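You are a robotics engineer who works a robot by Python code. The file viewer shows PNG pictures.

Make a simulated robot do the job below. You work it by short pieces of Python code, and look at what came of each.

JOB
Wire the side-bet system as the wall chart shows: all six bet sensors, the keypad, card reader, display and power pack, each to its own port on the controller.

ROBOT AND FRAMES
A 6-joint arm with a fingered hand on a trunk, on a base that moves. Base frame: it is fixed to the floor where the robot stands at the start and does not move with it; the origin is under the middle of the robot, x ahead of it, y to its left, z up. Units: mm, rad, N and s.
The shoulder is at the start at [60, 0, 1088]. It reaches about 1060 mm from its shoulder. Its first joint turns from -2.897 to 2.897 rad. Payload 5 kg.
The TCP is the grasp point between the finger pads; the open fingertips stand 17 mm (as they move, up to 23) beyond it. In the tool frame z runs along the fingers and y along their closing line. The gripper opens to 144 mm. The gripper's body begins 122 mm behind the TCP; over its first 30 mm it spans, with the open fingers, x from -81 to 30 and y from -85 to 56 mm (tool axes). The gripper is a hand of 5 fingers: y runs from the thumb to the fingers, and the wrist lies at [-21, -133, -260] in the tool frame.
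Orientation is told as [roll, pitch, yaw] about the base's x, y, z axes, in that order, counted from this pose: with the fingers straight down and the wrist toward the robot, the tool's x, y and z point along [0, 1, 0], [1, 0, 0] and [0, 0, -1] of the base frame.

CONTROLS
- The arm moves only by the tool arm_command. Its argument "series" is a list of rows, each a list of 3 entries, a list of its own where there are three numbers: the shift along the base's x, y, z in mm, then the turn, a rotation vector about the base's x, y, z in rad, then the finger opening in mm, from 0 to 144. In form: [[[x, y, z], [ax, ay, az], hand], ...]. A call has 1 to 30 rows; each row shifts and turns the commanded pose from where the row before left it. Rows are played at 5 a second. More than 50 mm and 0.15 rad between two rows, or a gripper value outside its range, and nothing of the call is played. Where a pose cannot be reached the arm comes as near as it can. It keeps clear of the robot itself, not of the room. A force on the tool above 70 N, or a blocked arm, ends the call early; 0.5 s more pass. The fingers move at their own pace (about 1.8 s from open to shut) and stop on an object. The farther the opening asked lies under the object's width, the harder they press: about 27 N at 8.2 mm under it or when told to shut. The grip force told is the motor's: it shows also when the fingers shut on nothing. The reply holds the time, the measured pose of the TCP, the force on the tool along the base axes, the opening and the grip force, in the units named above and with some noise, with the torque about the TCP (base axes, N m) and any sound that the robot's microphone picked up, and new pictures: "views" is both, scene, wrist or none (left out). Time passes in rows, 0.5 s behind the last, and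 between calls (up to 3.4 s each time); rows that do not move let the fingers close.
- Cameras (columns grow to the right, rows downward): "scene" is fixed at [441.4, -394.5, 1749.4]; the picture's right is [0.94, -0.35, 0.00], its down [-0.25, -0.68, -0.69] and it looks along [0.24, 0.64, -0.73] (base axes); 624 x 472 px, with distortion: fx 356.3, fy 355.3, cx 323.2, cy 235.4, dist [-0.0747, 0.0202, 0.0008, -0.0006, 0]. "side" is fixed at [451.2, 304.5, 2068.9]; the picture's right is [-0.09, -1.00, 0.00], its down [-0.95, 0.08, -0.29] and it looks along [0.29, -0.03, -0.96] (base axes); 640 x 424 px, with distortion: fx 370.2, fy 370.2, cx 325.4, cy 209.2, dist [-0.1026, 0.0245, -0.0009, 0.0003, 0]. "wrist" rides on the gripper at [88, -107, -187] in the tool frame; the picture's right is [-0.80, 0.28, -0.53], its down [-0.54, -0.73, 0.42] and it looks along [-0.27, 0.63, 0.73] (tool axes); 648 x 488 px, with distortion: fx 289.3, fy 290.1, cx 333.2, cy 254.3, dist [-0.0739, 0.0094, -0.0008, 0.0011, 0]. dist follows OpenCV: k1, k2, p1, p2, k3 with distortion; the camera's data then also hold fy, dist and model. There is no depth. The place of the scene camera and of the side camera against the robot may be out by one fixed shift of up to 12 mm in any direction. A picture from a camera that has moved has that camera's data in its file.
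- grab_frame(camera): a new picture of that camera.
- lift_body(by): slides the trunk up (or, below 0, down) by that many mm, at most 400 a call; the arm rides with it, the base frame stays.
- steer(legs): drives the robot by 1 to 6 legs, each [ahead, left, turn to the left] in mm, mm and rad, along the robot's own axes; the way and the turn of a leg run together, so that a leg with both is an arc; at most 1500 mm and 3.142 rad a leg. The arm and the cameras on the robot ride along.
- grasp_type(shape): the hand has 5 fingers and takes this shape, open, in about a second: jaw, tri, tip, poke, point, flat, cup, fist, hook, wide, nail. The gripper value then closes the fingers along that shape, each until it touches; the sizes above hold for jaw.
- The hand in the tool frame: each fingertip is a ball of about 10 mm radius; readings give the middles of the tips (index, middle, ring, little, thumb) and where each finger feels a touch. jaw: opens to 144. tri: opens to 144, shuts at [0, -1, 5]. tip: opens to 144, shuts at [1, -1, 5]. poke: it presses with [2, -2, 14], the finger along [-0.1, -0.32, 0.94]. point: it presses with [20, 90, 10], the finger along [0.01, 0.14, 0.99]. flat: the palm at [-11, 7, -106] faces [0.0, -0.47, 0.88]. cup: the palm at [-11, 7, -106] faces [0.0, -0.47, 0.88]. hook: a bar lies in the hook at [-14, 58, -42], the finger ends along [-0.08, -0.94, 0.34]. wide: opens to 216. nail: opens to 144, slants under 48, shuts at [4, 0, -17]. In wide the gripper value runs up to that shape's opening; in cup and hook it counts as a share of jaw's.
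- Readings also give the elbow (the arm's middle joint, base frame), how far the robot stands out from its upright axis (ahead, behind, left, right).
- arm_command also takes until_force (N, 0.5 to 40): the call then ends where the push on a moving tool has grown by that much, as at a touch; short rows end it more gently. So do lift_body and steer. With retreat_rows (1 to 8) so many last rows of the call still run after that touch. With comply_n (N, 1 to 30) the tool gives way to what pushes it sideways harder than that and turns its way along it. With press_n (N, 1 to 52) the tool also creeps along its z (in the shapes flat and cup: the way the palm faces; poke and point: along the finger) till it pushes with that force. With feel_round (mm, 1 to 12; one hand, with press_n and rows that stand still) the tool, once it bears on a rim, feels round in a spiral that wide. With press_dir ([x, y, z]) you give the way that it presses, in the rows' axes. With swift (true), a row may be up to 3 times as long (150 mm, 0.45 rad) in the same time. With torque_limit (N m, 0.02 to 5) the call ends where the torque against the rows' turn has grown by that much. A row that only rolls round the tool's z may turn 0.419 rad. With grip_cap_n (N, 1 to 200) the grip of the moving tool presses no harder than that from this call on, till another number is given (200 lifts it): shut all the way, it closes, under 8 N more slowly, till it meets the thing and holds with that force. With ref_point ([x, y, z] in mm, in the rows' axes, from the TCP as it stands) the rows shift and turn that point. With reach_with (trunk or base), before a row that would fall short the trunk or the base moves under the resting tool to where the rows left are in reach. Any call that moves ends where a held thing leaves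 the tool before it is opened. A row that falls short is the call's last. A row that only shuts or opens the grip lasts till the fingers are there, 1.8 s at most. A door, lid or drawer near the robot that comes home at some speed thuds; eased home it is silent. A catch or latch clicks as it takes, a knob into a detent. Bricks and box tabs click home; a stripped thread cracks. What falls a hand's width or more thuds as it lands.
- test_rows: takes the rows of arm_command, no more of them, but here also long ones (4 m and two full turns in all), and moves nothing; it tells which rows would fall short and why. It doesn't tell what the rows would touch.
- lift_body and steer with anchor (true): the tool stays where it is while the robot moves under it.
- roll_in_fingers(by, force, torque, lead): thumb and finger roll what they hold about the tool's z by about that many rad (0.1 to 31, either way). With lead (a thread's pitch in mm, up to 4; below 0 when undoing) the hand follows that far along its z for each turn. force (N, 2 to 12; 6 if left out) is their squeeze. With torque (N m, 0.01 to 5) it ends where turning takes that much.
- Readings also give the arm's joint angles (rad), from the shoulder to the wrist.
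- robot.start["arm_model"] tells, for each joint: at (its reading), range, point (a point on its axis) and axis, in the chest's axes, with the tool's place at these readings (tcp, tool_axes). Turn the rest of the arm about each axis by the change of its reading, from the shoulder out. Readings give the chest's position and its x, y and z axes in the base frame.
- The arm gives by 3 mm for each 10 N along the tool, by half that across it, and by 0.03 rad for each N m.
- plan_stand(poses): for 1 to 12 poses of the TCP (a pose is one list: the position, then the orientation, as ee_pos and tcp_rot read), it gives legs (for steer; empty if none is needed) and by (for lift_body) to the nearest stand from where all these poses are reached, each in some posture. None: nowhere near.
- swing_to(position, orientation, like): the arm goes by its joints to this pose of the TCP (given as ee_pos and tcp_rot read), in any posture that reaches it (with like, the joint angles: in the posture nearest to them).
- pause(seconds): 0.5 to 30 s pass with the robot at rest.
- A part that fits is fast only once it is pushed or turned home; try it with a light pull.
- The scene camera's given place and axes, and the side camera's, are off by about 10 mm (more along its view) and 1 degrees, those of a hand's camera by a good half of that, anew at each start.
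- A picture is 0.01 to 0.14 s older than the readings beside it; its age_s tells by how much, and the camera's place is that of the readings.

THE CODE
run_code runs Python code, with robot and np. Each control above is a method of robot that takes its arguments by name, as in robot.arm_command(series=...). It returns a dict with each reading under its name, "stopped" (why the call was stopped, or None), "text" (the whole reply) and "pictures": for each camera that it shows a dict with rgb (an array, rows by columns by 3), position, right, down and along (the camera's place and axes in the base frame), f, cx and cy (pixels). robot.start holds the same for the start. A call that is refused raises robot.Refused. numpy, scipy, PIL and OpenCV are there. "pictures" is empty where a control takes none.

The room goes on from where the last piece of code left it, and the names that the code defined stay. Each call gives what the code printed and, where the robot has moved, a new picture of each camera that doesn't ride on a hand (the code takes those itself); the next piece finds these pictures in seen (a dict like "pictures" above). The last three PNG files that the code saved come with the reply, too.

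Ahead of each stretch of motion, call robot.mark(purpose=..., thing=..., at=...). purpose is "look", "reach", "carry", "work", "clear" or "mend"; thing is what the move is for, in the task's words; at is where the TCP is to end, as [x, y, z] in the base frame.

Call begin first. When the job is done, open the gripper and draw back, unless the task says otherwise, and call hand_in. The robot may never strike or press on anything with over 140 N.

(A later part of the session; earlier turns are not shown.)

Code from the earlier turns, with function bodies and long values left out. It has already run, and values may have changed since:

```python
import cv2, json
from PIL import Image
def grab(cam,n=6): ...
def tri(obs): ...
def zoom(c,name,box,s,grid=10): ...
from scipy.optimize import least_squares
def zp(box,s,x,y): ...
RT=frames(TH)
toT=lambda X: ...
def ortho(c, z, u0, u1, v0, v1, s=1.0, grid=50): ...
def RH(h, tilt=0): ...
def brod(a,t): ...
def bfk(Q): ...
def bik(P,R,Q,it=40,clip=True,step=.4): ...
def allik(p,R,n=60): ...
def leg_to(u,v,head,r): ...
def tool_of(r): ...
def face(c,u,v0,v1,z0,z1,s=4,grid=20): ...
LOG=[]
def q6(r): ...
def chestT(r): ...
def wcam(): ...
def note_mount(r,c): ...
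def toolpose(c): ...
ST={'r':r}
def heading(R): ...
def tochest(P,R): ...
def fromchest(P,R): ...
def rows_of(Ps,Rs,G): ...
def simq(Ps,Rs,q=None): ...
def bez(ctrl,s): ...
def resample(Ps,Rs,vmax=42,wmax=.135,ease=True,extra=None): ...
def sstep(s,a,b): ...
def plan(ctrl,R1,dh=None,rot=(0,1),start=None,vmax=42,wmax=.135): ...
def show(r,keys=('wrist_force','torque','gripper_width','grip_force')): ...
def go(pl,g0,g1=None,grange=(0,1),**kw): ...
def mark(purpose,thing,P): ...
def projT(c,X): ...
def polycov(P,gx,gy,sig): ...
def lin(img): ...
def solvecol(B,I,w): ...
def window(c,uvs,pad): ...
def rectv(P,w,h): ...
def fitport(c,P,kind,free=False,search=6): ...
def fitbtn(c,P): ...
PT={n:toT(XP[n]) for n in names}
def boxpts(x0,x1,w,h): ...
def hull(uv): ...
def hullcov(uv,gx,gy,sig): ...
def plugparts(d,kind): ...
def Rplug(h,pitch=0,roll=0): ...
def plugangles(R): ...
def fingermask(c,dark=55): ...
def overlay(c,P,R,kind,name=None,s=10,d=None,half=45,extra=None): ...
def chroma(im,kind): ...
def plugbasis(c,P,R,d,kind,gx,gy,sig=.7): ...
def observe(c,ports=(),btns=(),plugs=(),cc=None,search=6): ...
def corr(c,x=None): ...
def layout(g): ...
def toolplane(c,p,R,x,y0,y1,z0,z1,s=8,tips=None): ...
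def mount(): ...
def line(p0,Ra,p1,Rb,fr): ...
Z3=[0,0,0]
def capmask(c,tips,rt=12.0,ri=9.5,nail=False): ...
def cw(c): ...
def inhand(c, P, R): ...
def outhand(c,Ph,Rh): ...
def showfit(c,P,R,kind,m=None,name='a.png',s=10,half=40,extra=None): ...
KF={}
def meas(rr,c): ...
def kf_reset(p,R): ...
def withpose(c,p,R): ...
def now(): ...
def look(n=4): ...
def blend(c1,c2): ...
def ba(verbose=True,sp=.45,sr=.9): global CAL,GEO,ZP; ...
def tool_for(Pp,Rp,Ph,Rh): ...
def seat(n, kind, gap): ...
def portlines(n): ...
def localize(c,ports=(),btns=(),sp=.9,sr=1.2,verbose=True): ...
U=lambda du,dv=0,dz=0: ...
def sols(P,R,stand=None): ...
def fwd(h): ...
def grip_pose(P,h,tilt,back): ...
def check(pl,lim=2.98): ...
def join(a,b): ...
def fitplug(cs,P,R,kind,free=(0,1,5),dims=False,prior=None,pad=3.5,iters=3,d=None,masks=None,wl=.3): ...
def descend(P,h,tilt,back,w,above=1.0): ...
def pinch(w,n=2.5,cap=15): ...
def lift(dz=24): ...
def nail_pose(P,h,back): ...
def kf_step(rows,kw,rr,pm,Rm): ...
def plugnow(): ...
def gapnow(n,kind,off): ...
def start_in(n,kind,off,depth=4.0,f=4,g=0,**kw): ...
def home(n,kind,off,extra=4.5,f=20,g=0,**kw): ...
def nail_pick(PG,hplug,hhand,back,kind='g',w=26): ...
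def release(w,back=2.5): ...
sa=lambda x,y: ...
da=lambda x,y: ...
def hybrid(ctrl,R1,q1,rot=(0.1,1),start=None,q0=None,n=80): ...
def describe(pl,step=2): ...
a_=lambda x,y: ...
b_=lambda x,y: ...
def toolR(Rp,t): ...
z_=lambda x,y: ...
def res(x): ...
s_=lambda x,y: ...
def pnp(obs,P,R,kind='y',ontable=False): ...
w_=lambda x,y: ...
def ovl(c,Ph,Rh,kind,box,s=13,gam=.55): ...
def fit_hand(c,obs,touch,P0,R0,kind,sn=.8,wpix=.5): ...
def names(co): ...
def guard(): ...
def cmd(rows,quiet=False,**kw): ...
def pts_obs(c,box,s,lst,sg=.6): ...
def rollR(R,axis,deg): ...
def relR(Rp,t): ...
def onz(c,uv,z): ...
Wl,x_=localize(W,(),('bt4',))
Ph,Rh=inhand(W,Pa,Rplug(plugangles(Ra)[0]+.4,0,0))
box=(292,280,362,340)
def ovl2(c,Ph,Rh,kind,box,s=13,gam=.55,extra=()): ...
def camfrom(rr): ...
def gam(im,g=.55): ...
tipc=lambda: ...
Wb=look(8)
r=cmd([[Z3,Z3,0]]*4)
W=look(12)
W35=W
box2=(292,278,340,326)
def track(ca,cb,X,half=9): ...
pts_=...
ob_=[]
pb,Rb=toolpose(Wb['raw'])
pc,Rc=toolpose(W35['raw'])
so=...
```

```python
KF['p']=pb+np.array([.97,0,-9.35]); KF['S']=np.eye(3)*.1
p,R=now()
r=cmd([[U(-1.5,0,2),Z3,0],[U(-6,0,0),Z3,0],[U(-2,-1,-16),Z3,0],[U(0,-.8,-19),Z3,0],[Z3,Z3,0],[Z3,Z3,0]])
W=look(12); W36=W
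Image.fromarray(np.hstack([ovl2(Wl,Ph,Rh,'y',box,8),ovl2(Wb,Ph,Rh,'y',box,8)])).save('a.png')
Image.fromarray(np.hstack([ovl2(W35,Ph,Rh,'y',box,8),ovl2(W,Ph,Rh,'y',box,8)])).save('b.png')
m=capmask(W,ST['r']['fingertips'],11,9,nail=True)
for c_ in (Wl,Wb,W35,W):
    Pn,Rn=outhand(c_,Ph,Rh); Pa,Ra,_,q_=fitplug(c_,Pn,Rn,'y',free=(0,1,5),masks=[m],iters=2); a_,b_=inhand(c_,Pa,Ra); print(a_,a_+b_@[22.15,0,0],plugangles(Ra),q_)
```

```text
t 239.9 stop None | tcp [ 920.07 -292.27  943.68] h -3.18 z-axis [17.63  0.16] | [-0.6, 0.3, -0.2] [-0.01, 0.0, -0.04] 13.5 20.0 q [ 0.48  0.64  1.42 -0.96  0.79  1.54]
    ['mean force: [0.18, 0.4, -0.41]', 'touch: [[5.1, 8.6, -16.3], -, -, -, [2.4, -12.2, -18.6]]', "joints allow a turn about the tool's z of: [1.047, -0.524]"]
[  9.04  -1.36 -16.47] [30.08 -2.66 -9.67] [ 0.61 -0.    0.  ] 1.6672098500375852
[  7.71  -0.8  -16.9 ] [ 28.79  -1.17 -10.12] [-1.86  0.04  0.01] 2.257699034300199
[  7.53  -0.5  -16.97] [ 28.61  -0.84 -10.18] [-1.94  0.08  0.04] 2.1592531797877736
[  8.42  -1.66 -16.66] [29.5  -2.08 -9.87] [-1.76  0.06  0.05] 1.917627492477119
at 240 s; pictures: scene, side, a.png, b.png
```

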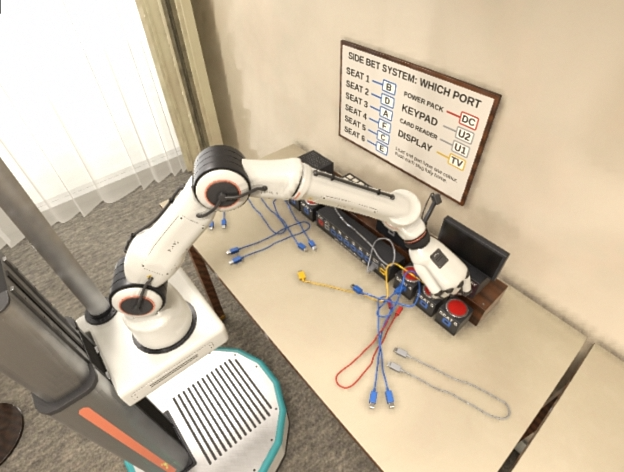

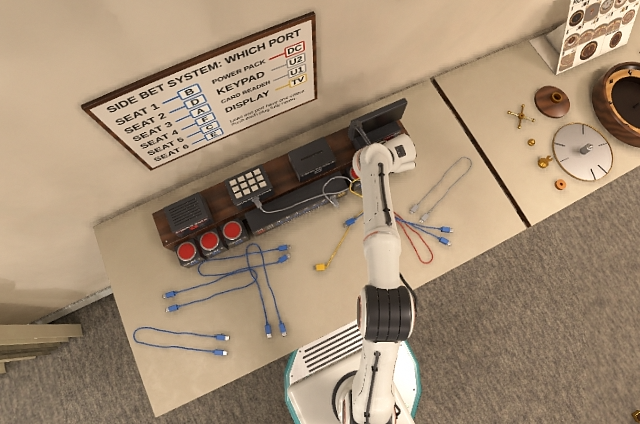

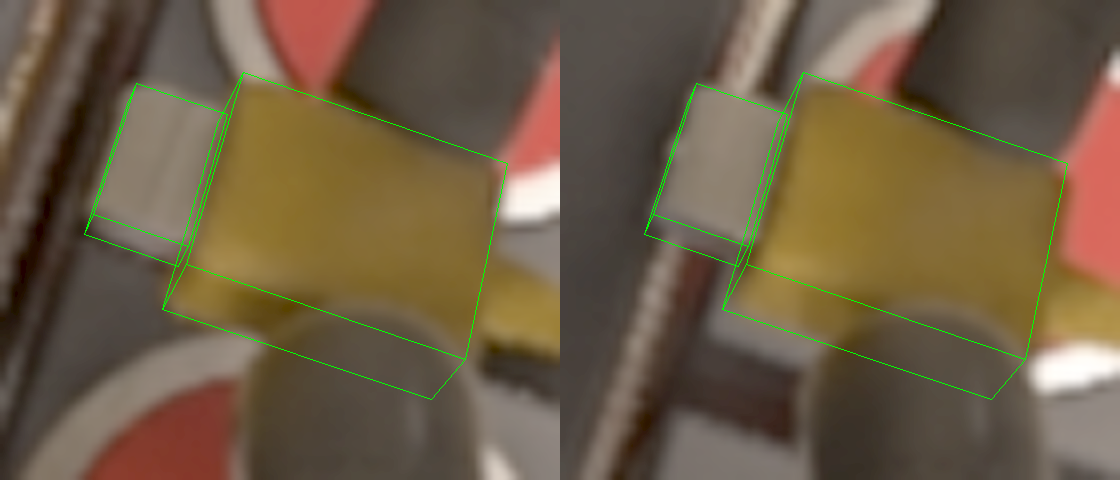

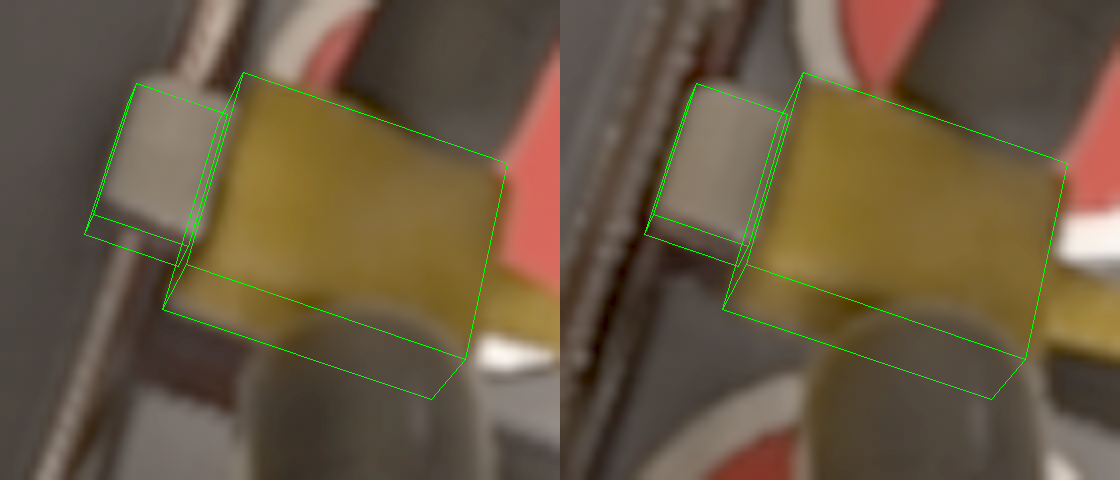

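```python
Pn,Rn=outhand(W,Ph,Rh); o_=RT@W['position']
def slide(X,dz): d=(o_-X); return X+d*dz/d[2]
tipn=slide(Pn+Rn@[22.15,0,0],3.4)+[-.3,0,.4]; stn=slide(Pn+Rn@[-4.5,0,0],1.0)+[-.6,0,0]
ax=(tipn-stn)/np.linalg.norm(tipn-stn); Rnew=Rplug(np.degrees(np.arctan2(ax[1],ax[0]))-1,np.degrees(np.arcsin(ax[2])),0); print(plugangles(Rnew))
Ph,Rh=inhand(W,tipn-Rnew@[22.15,0,0],Rnew); print(Ph)
Wl2,x_=localize(W,(),('bt4',))
off=np.array([.5,-.37,0.])
pt,Rt_=tool_for(seat('JD','y',3.5)+off,np.eye(3),Ph,Rh); p,R=now(); print(p,pt,heading(Rt_))
mark('work','yellow plug into the display port',pt+[12.5,0,0])
Ps,Rs,_=line(p,R,pt,Rt_,[.55,1]); r=cmd(rows_of(Ps,Rs,[0]*3))
r=start_in('JD','y',off,6,4.5); print(r['fingertips'])
W=look(8); Image.fromarray(ovl2(W,Ph,Rh,'y',(285,270,375,345),12,extra=portlines('JD'))).save('a.png')
```

```text
[2.58 5.99 0.  ]
[  9.41  -2.52 -17.91]
loc [-0.23  0.19  0.04  0.02  0.01  0.04] {'bt4': [0.6, 0.7]}
[ 920.07 -292.27  943.68] [ 919.66 -291.26  943.77] -5.626326924234477
t 241.6 stop None | tcp [ 919.44 -291.1   944.09] h -5.64 z-axis [11.77 -0.64] | [-0.7, -0.2, 0.1] [-0.01, -0.04, -0.01] 13.5 20.5 q [ 0.45  0.71  1.28 -1.    1.01  1.42]
    ['touch: [[5.4, 9.0, -16.4], -, -, -, [3.0, -10.9, -18.3]]', "joints allow a turn about the tool's z of: [0.698, -0.698]"]
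   err [ 4.12 -0.53 -0.95] [-0.04 -0.18 -0.04]
t 243.6 stop stopped in row 6: the force on the tool changed by as much as was asked; the commanded pose now lies on the row's line, as far along as the tool got | tcp [ 925.61 -291.67  943.21] h -5.64 z-axis [11.73 -0.67] | [-1.1, 1.2, 0.8] [0.0, -0.01, 0.03] 13.6 20.1 q [ 0.44  0.73  1.26 -0.99  1.02  1.42]
    ['touch: [[4.8, 9.5, -15.3], -, -, -, [3.9, -11.5, -18.1]]', "joints allow a turn about the tool's z of: [0.698, -0.698]", "stopped in row 6: the force on the tool changed by as much as was asked; the commanded pose now lies on the row's line, as far along as the tool got"]
   tip depth 2.4
[[4.8, 16.2, -16.0], [-12.2, -3.3, -82.9], [-36.8, -5.6, -92.2], [-52.8, -8.6, -99.7], [3.0, -19.1, -17.4]]
at 244 s; pictures: scene, side, a.png
```

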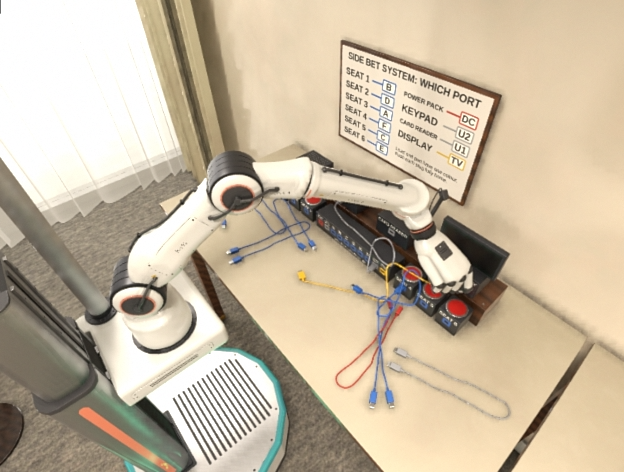

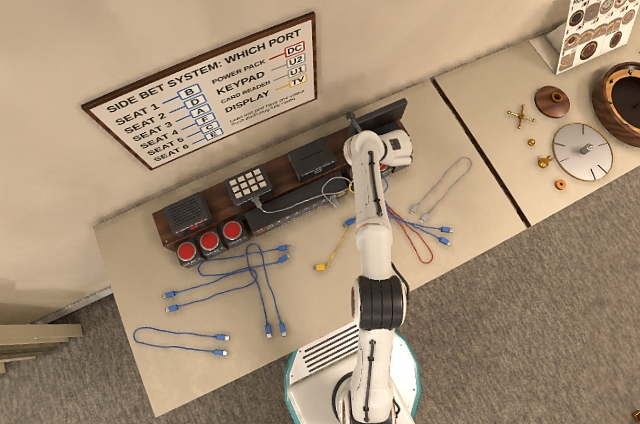

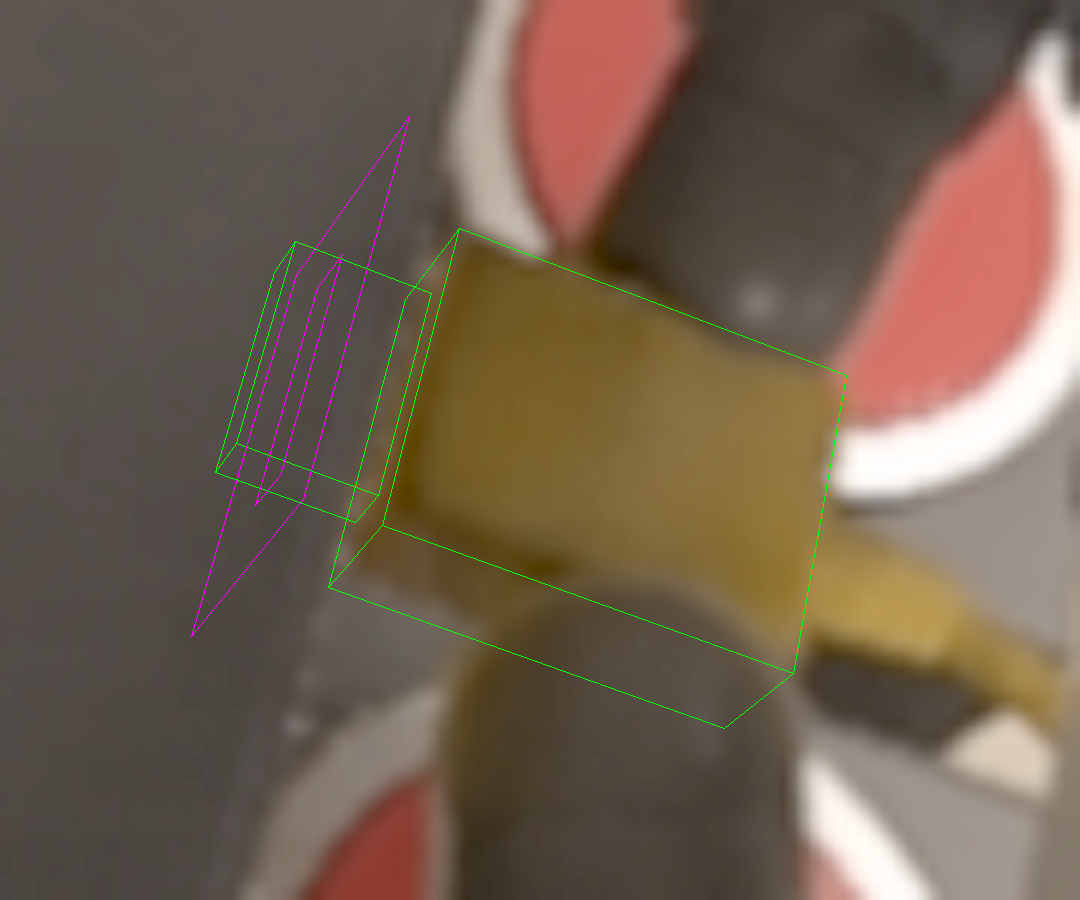

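```python
off=off+[0,.6,.9]
r=cmd([[U(1,.6,.9),Z3,0]]+[[U(1.2),Z3,0]]*5,until_force=8); print('depth',-gapnow('JD','y',off),r['fingertips'],toT(r['wrist_force']))
W=look(8); Image.fromarray(ovl2(W,Ph,Rh,'y',(285,270,375,345),12,extra=portlines('JD'))).save('a.png')
```

```text
t 245.4 stop stopped in row 6: the force on the tool changed by as much as was asked; the commanded pose now lies on the row's line, as far along as the tool got | tcp [ 927.85 -290.81  944.03] h -5.64 z-axis [11.73 -0.67] | [-3.9, -0.1, 0.8] [0.0, -0.1, 0.01] 13.5 19.5 q [ 0.44  0.74  1.25 -0.99  1.02  1.41]
    ['touch: [[5.4, 8.6, -16.0], -, -, -, [3.4, -10.2, -18.0]]', "joints allow a turn about the tool's z of: [0.698, -0.698]", "stopped in row 6: the force on the tool changed by as much as was asked; the commanded pose now lies on the row's line, as far along as the tool got"]
depth 4.143198018144403 [[4.8, 16.2, -16.0], [-12.2, -3.3, -82.9], [-36.8, -5.6, -92.2], [-52.8, -8.6, -99.7], [3.0, -19.1, -17.4]] [-3.68  1.31  0.8 ]
at 246 s; pictures: scene, side, a.png
```

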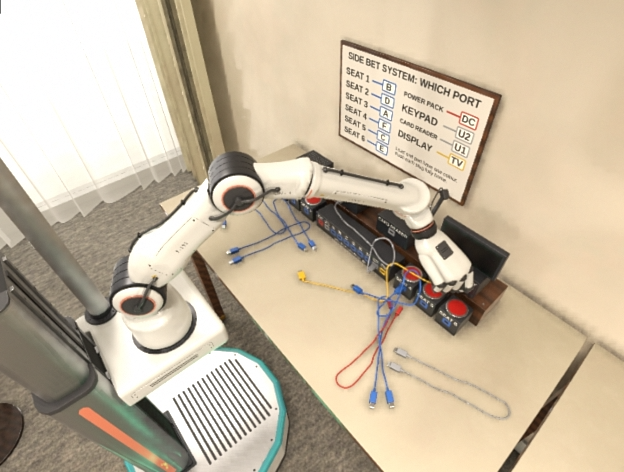

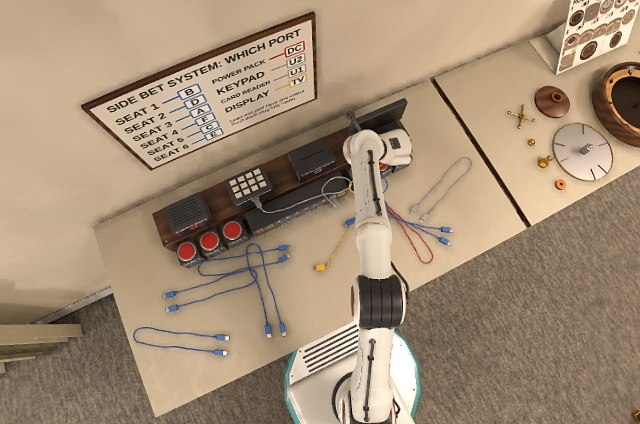

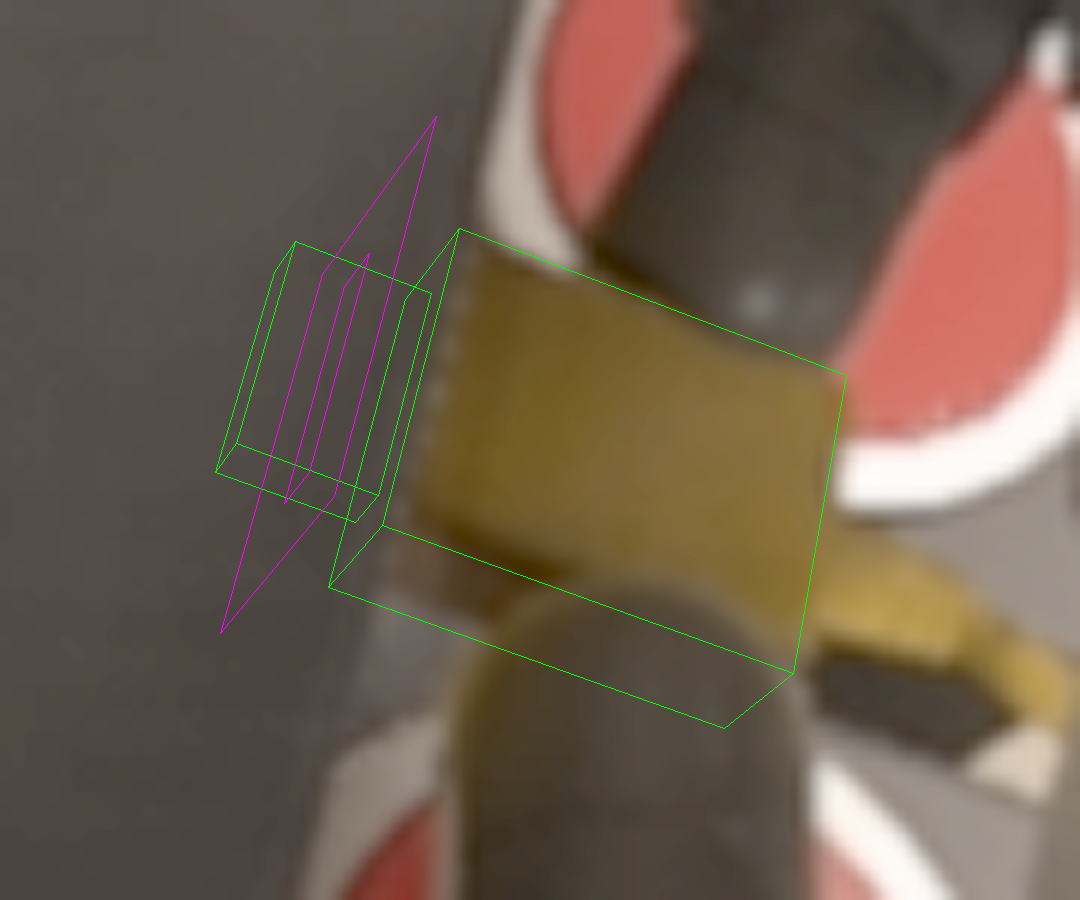

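```python
r=home('JD','y',off,extra=5.5,f=14); print(toT(r['wrist_force']))
W=look(8); Image.fromarray(ovl2(W,Ph,Rh,'y',(285,270,375,345),12,extra=portlines('JD'))).save('a.png')
```

```text
t 247.2 stop None | tcp [ 937.47 -291.14  943.92] h -5.65 z-axis [11.72 -0.67] | [-12.6, -4.3, 1.6] [0.06, -0.21, -0.02] 13.6 20.0 q [ 0.44  0.76  1.21 -0.99  1.04  1.4 ]
    ['touch: [[3.9, 10.4, -16.4], -, -, -, [2.0, -11.3, -17.6]]', "joints allow a turn about the tool's z of: [0.524, -0.698]", 'heard: snap']
   tip depth 11.5 [[4.8, 16.2, -16.0], [-12.2, -3.3, -82.9], [-36.8, -5.6, -92.2], [-52.8, -8.6, -99.7], [1.9, -19.1, -17.8]]
[-13.3   0.5   1.6]
at 247 s; pictures: scene, side, a.png
```

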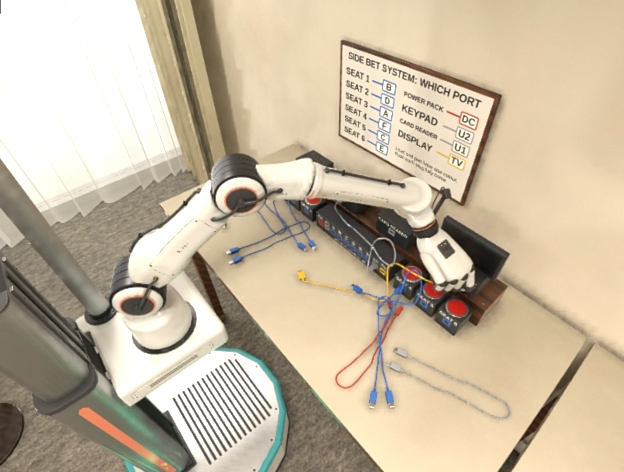

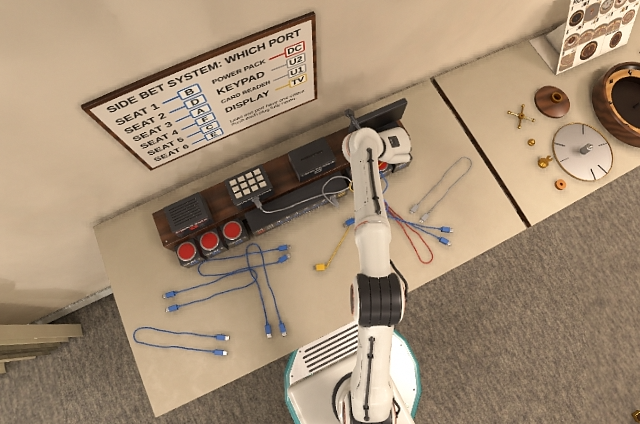

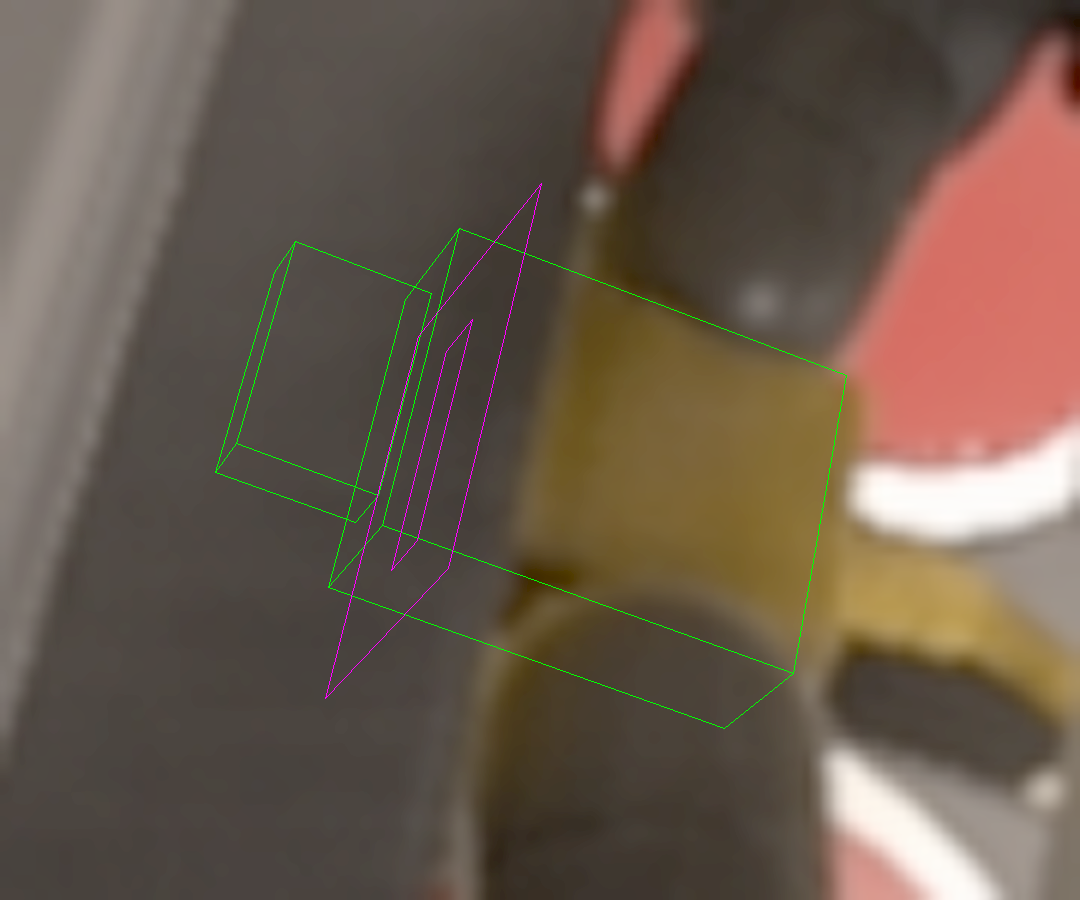

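```python
S=corr(grab('scene',12)); D=corr(grab('side',12))
zoom(S,'s.png',(280,215,450,350),7); zoom(D,'d.png',(290,160,420,285),8)
Image.fromarray(ortho(D,850,500,900,-440,620,s=1.4)).save('c.png')
```

```text
at 247 s; pictures: s.png, d.png, c.png
```

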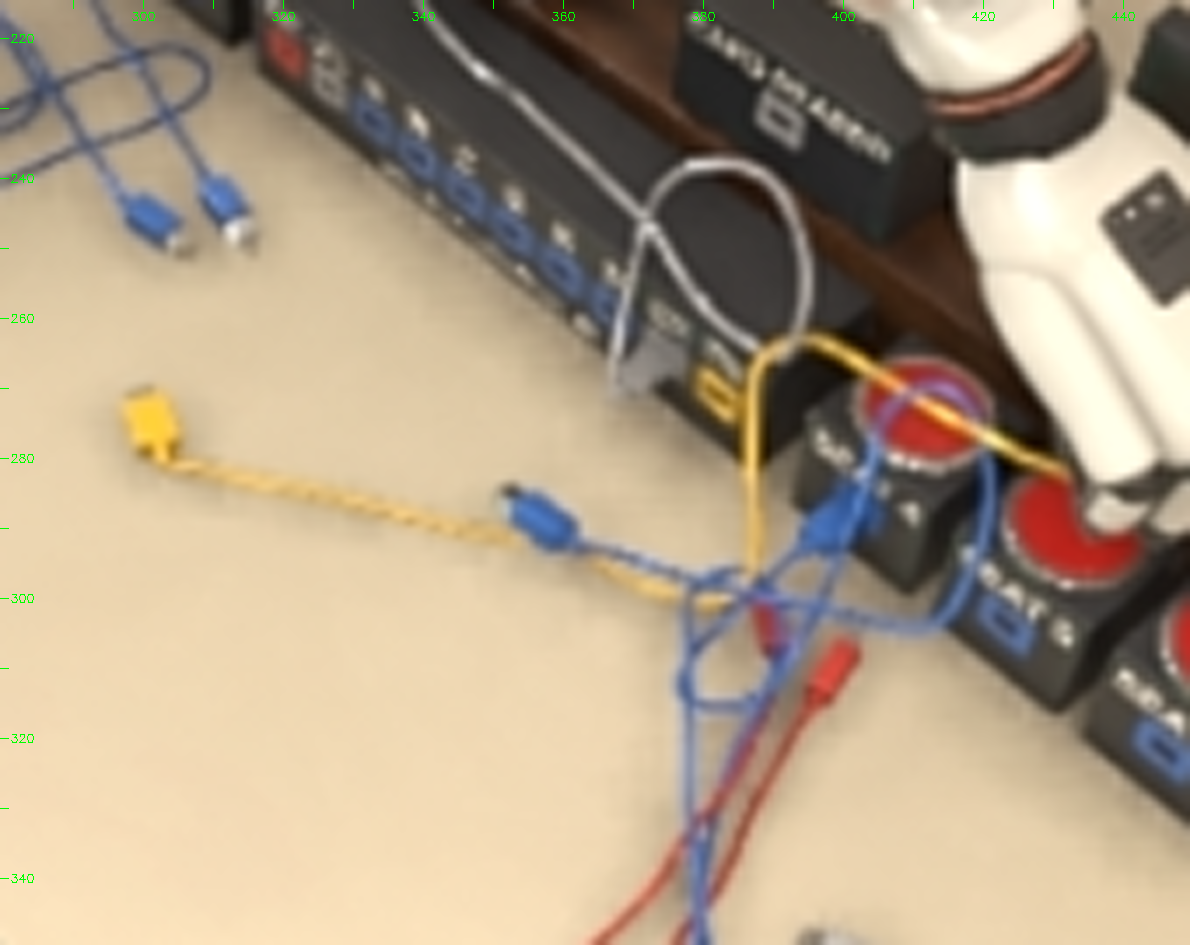

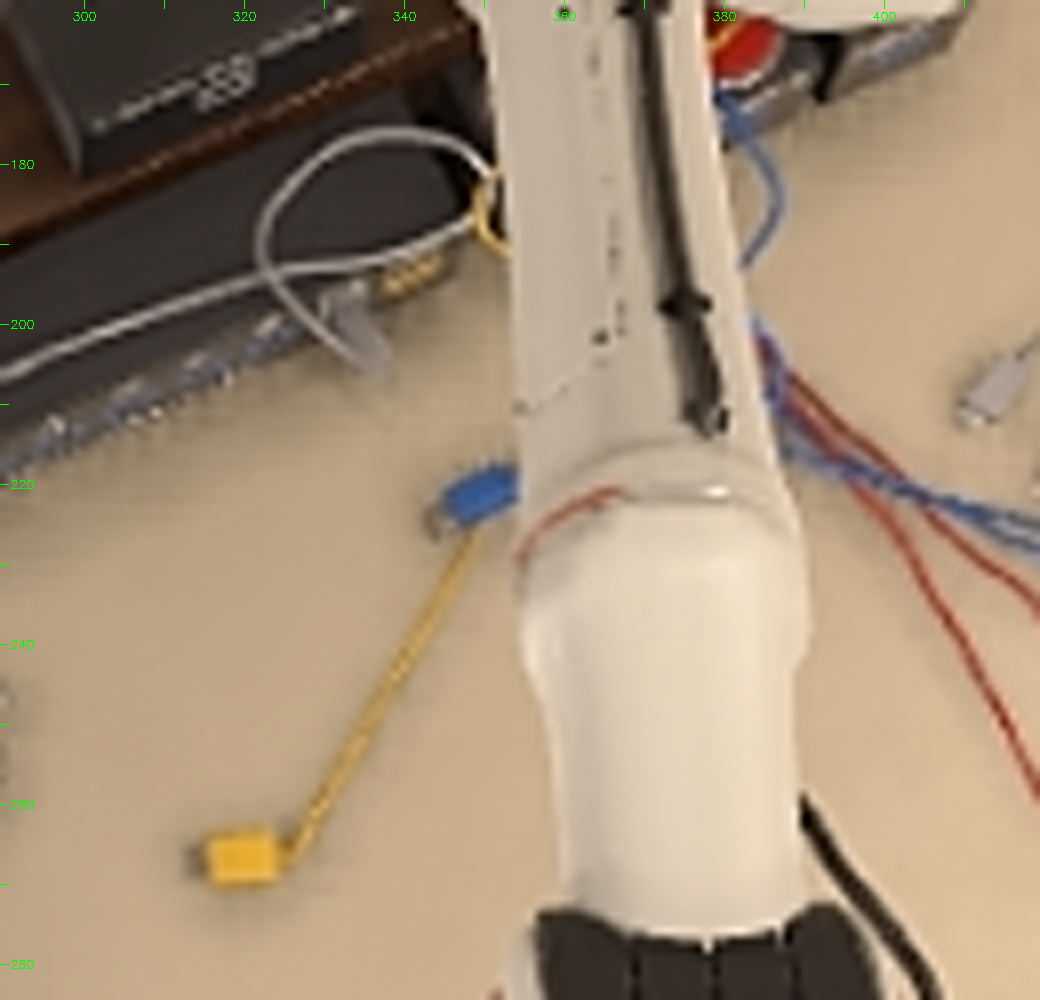

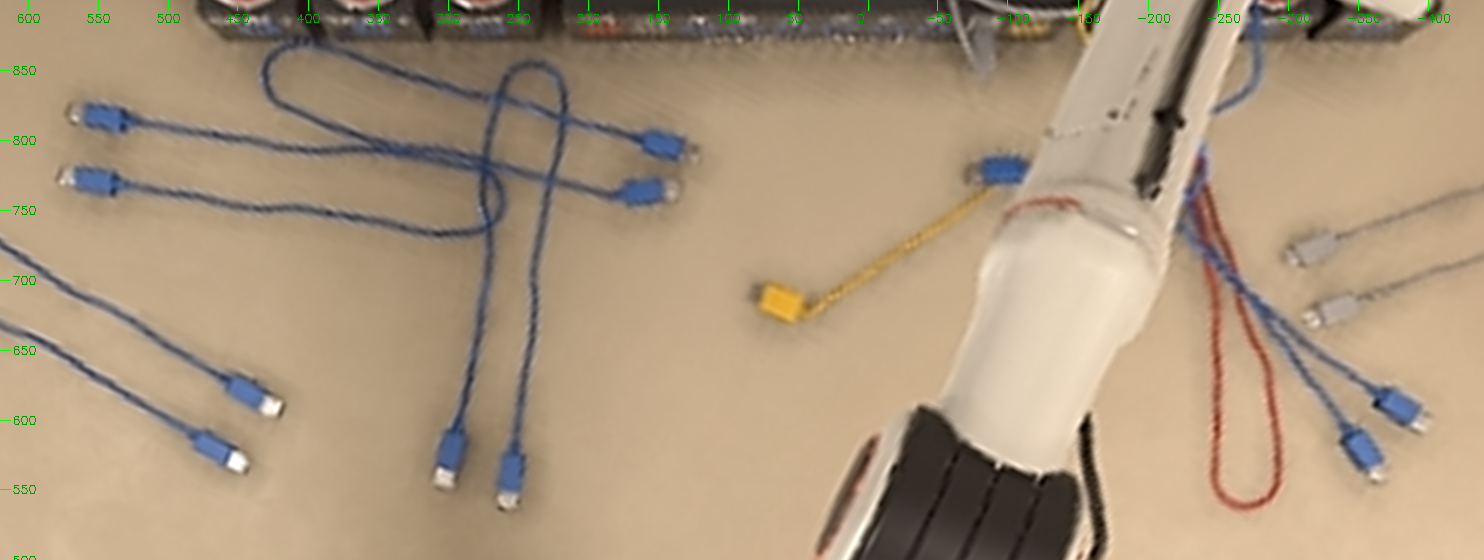

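```python
zoom(S,'a.png',(340,272,376,302),24); zoom(D,'b.png',(332,206,368,236),24)
im1=cv2.resize(S['rgb'][262:292,286:322],None,fx=20,fy=20,interpolation=cv2.INTER_CUBIC); im2=cv2.resize(D['rgb'][252:282,302:338],None,fx=20,fy=20,interpolation=cv2.INTER_CUBIC)
Image.fromarray(np.hstack([im1,im2])).save('c.png')
X,e_=tri([(S,zp((280,215),7,543,521)),(D,zp((290,160),8,483,494))]); print(toT(X),e_)
X,e_=tri([(S,zp((280,215),7,150,417)),(D,zp((290,160),8,243,858))]); print(toT(X),e_)
```

```text
[776.87 -95.93 855.85] [array([ 0.1, -0. ]), array([-0. ,  0.1])]
[683.23  62.42 854.9 ] [array([ 0., -0.]), array([0., 0.])]
at 247 s; pictures: a.png, b.png, c.png
```

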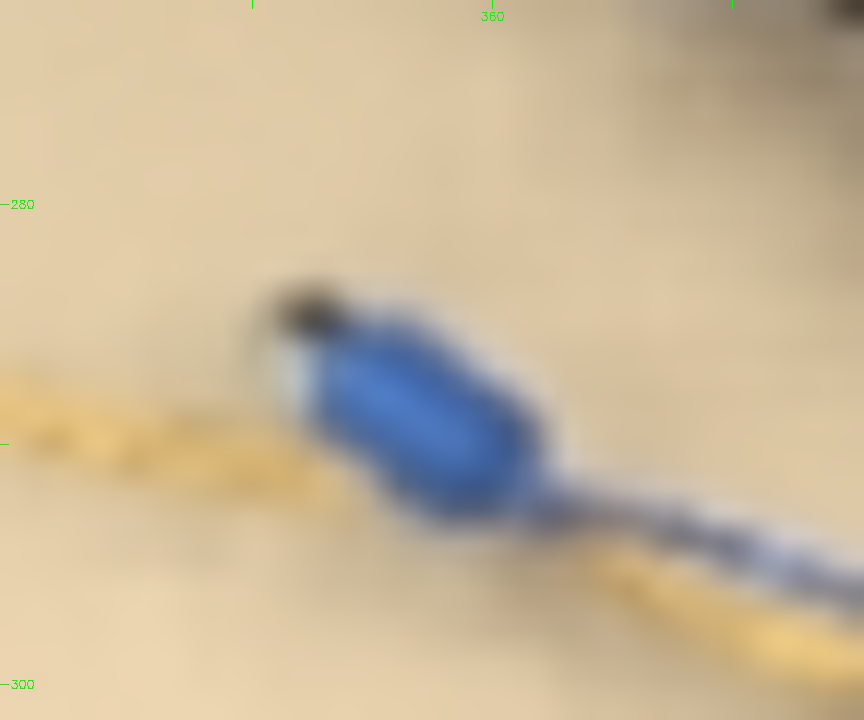

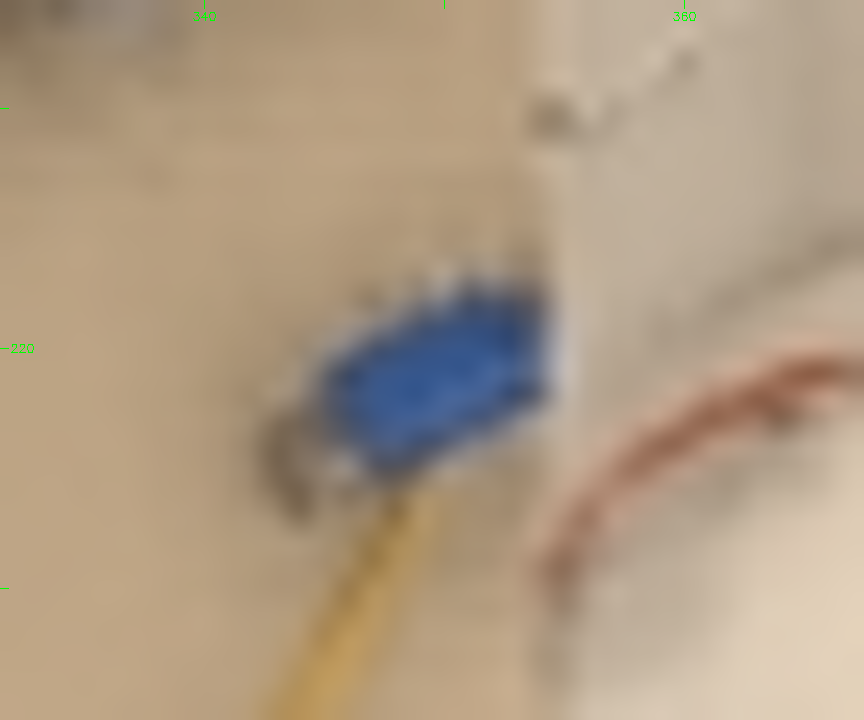

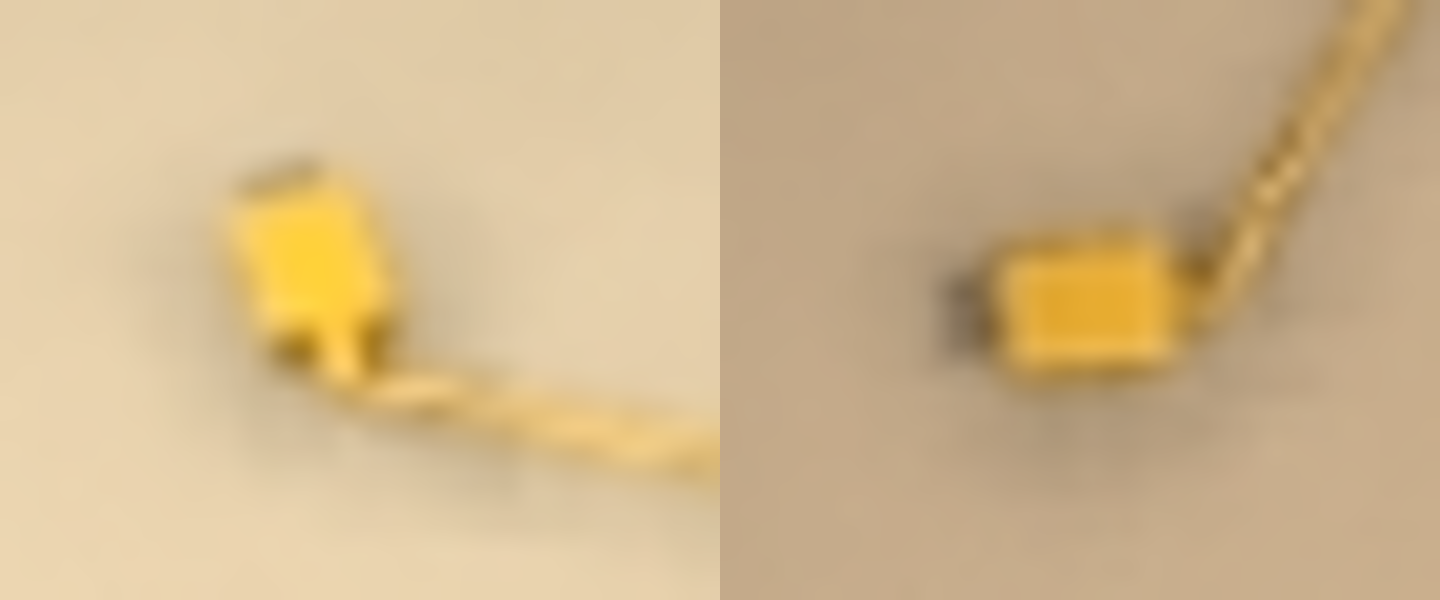

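```python
Pb=np.array([777,-96,855.]); 
for t in (0,10,20):
    print(t,[s_.round(2) for s_ in sols(np.array([777,-100,862.]),RH(92,t))], [s_.round(2) for s_ in sols(np.array([683,58,862.]),RH(68,t))])
p,R=now(); st=(p+[-3,0,0],R)
hov=np.array([775,-102,905.])
pl=plan([p+[-25,0,55],[790,-220,1040],hov+[-15,15,90],hov],RH(92,0),rot=(.15,.95),start=st); check(pl); describe(pl,2)
```

```text
0 [array([ 0.61,  0.34,  2.09,  1.05,  0.47, -1.79])] []
10 [array([ 0.68,  0.41,  2.  ,  0.93,  0.69, -1.75])] []
20 [array([ 0.74,  0.51,  1.9 ,  0.85,  0.9 , -1.73])] []
rows 17 maxerr 0.0 max dq 0.30 qmax [0.62 0.76 2.08 0.84 1.04 1.4 ] qmin [ 0.44  0.14  1.21 -0.99  0.46 -1.6 ] end [ 0.61  0.26  2.08  0.84  0.53 -1.6 ]
0 [ 934. -291.  944.] h -6 lean 12 wrist [ 874. -154. 1195.] cam [ 992. -190. 1146.] [ 0.44  0.76  1.21 -0.99  1.04  1.4 ]
2 [ 905. -279.  978.] h -5 lean 12 wrist [ 843. -141. 1230.] cam [ 962. -178. 1180.] [ 0.45  0.62  1.35 -0.98  1.03  1.39]
4 [ 862. -246.  999.] h 8 lean 10 wrist [ 777. -126. 1253.] cam [ 899. -133. 1199.] [ 0.47  0.41  1.61 -0.88  0.83  1.22]
6 [ 837. -220. 1004.] h 23 lean 8 wrist [ 731. -122. 1259.] cam [ 850.  -99. 1202.] [ 0.51  0.3   1.76 -0.71  0.65  0.93]
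8 [ 817. -196. 1003.] h 38 lean 7 wrist [ 696. -122. 1260.] cam [ 803.  -71. 1200.] [ 0.54  0.22  1.86 -0.44  0.52  0.51]
10 [ 800. -171.  998.] h 52 lean 5 wrist [ 669. -125. 1256.] cam [ 759.  -49. 1192.] [ 0.57  0.17  1.93 -0.07  0.46 -0.05]
12 [ 786. -147.  987.] h 67 lean 3 wrist [ 651. -127. 1246.] cam [ 718.  -34. 1179.] [ 0.6   0.14  1.99  0.29  0.48 -0.64]
14 [ 776. -121.  967.] h 82 lean 1 wrist [ 640. -129. 1227.] cam [ 681.  -23. 1156.] [ 0.62  0.15  2.03  0.55  0.55 -1.15]
16 [ 773. -101.  919.] h 92 lean 0 wrist [ 641. -127. 1179.] cam [ 663.  -17. 1106.] [ 0.61  0.23  2.08  0.78  0.55 -1.55]
17 [ 775. -102.  905.] h 92 lean 0 wrist [ 643. -128. 1165.] cam [ 665.  -18. 1092.] [ 0.61  0.26  2.08  0.84  0.53 -1.6 ]
at 247 s; pictures: none, as the robot has not moved
```

```python
r=release(31,4)
p,R=now()
pl=plan([p+[-6,0,30],[895,-275,1012]],RH(0,10),vmax=30); r=go(pl,31)
mark('reach','blue plug of the seat 4 lead',[777,-100,862])
r=robot.grasp_type(shape='tip'); ST['r']=r
mid=np.array([780,-125,950.])
pl=plan([[800,-215,1030],mid+[-3,-10,45],mid],RH(84,0),rot=(0,.98)); check(pl); r=go(pl,110,26,(0,.7))
W=look(8); Wm=W; Image.fromarray(cv2.resize(W['rgb'],None,fx=2,fy=2,interpolation=cv2.INTER_CUBIC)).save('w.png')
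```

```text
t 249.0 stop None | tcp [ 933.89 -291.57  943.93] h -5.66 z-axis [11.68 -0.69] | [0.1, 0.0, 0.1] [0.03, -0.02, 0.0] 31.8 0.2 q [ 0.44  0.75  1.21 -0.99  1.04  1.4 ]
    ['mean force: [-0.43, -0.52, 0.32]', "joints allow a turn about the tool's z of: [0.698, -0.698]"]
t 250.5 stop None | tcp [ 895.33 -274.77 1012.1 ] h -0.08 z-axis [ 9.97 -0.01] | [-0.7, -0.5, -0.6] [0.0, 0.02, -0.02] 31.8 0.1 q [ 0.45  0.56  1.36 -0.95  1.04  1.25]
    ["joints allow a turn about the tool's z of: [0.873, -0.698]"]
rows 14 maxerr 0.0 max dq 0.31 qmax [0.62 0.56 2.03 0.62 1.04 1.26] qmin [ 0.45  0.14  1.36 -0.95  0.44 -1.25] end [ 0.61  0.19  2.03  0.62  0.51 -1.25]
t 255.4 stop None | tcp [ 780.25 -124.97  950.42] h 84.02 z-axis [-0.05 -0.01] | [-0.1, -0.2, -1.0] [-0.02, 0.04, -0.02] 24.6 0.1 q [ 0.61  0.19  2.03  0.6   0.52 -1.24]
    ["joints allow a turn about the tool's z of: [0.175, -1.745]"]
at 255 s; pictures: scene, side, w.png
```

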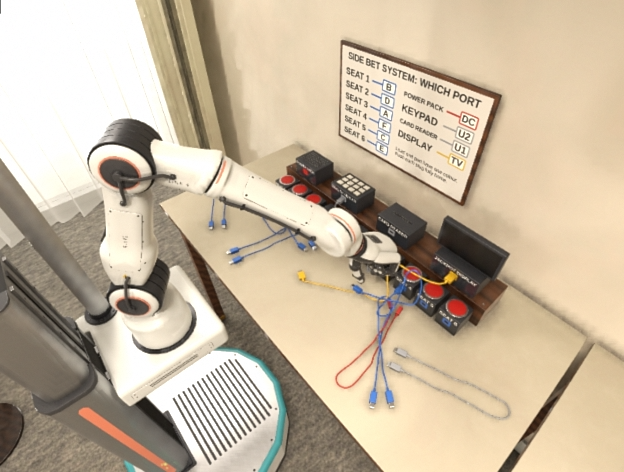

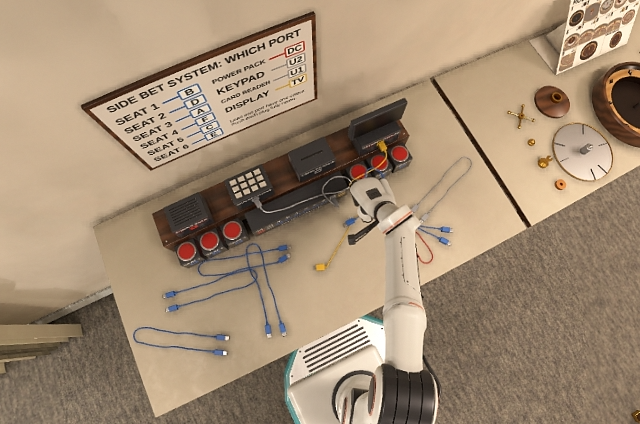

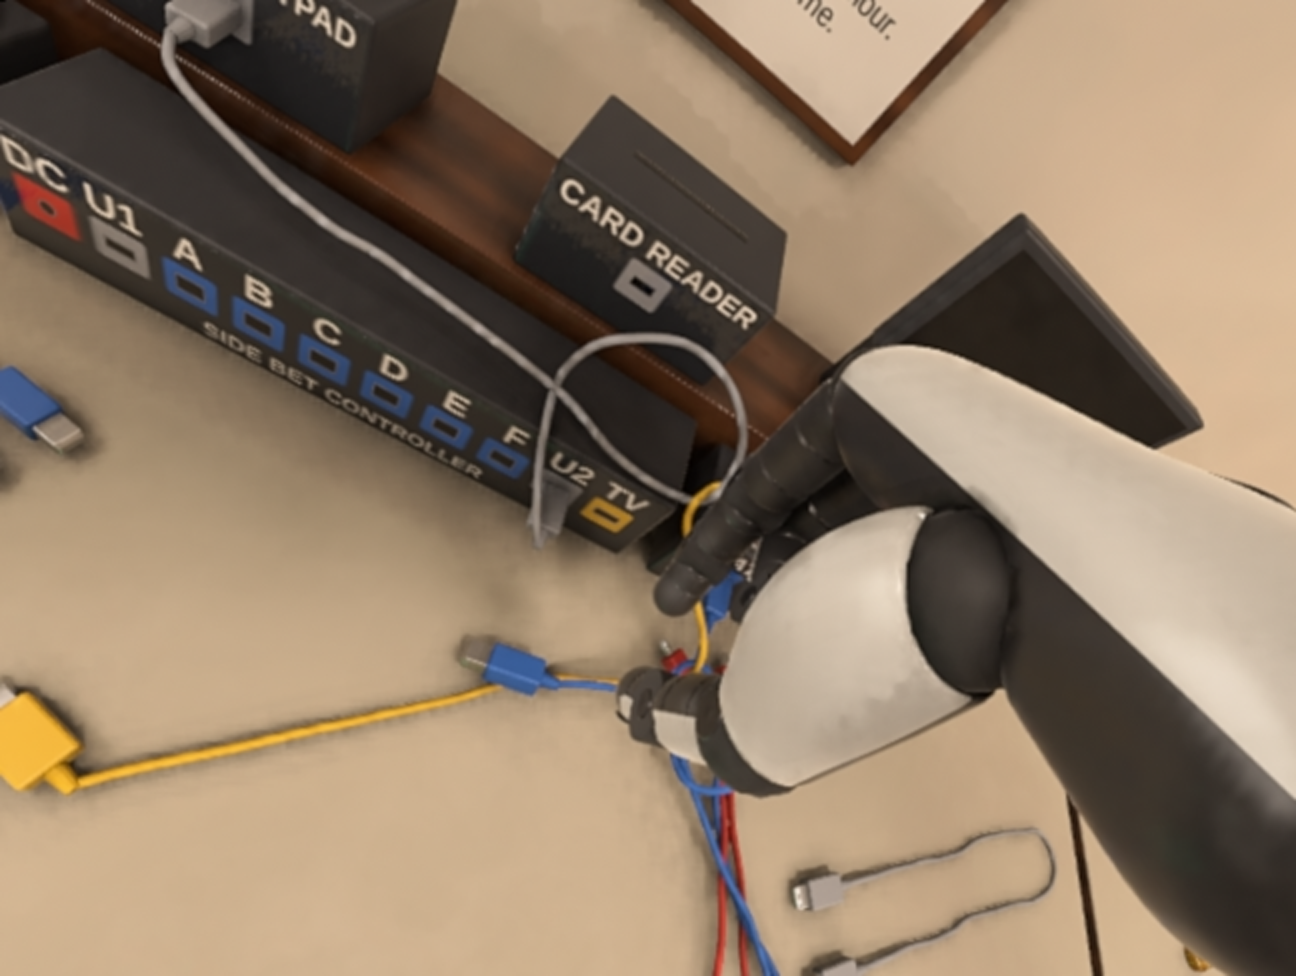

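```python
Wl,x_=localize(W,('DC','U1','A','B','C','D','E','F','TV','CR'),())
S=corr(grab('scene',12)); D=corr(grab('side',12))
zoom(dict(W,rgb=gam(W['rgb'],.8)),'a.png',(222,305,292,361),15)
zoom(dict(W,rgb=gam(W['rgb'],.8)),'b.png',(0,330,70,410),12)
Image.fromarray(np.hstack([cv2.resize(S['rgb'][272:302,340:376],None,fx=20,fy=20,interpolation=cv2.INTER_CUBIC),cv2.resize(D['rgb'][206:236,332:368],None,fx=20,fy=20,interpolation=cv2.INTER_CUBIC)])).save('c.png')
```

```text
loc [-0.15  0.66  0.32 -0.12 -0.04  0.62] {'DC': [-0.1, 0.2], 'U1': [-0.0, -0.1], 'A': [0.0, -0.0], 'B': [0.0, -0.0], 'C': [0.0, -0.0], 'D': [-0.0, -0.0], 'E': [0.0, 0.0], 'F': [0.1, 0.0], 'TV': [-0.0, -0.0], 'CR': [-0.0, -0.1]}
at 255 s; pictures: a.png, b.png, c.png
```

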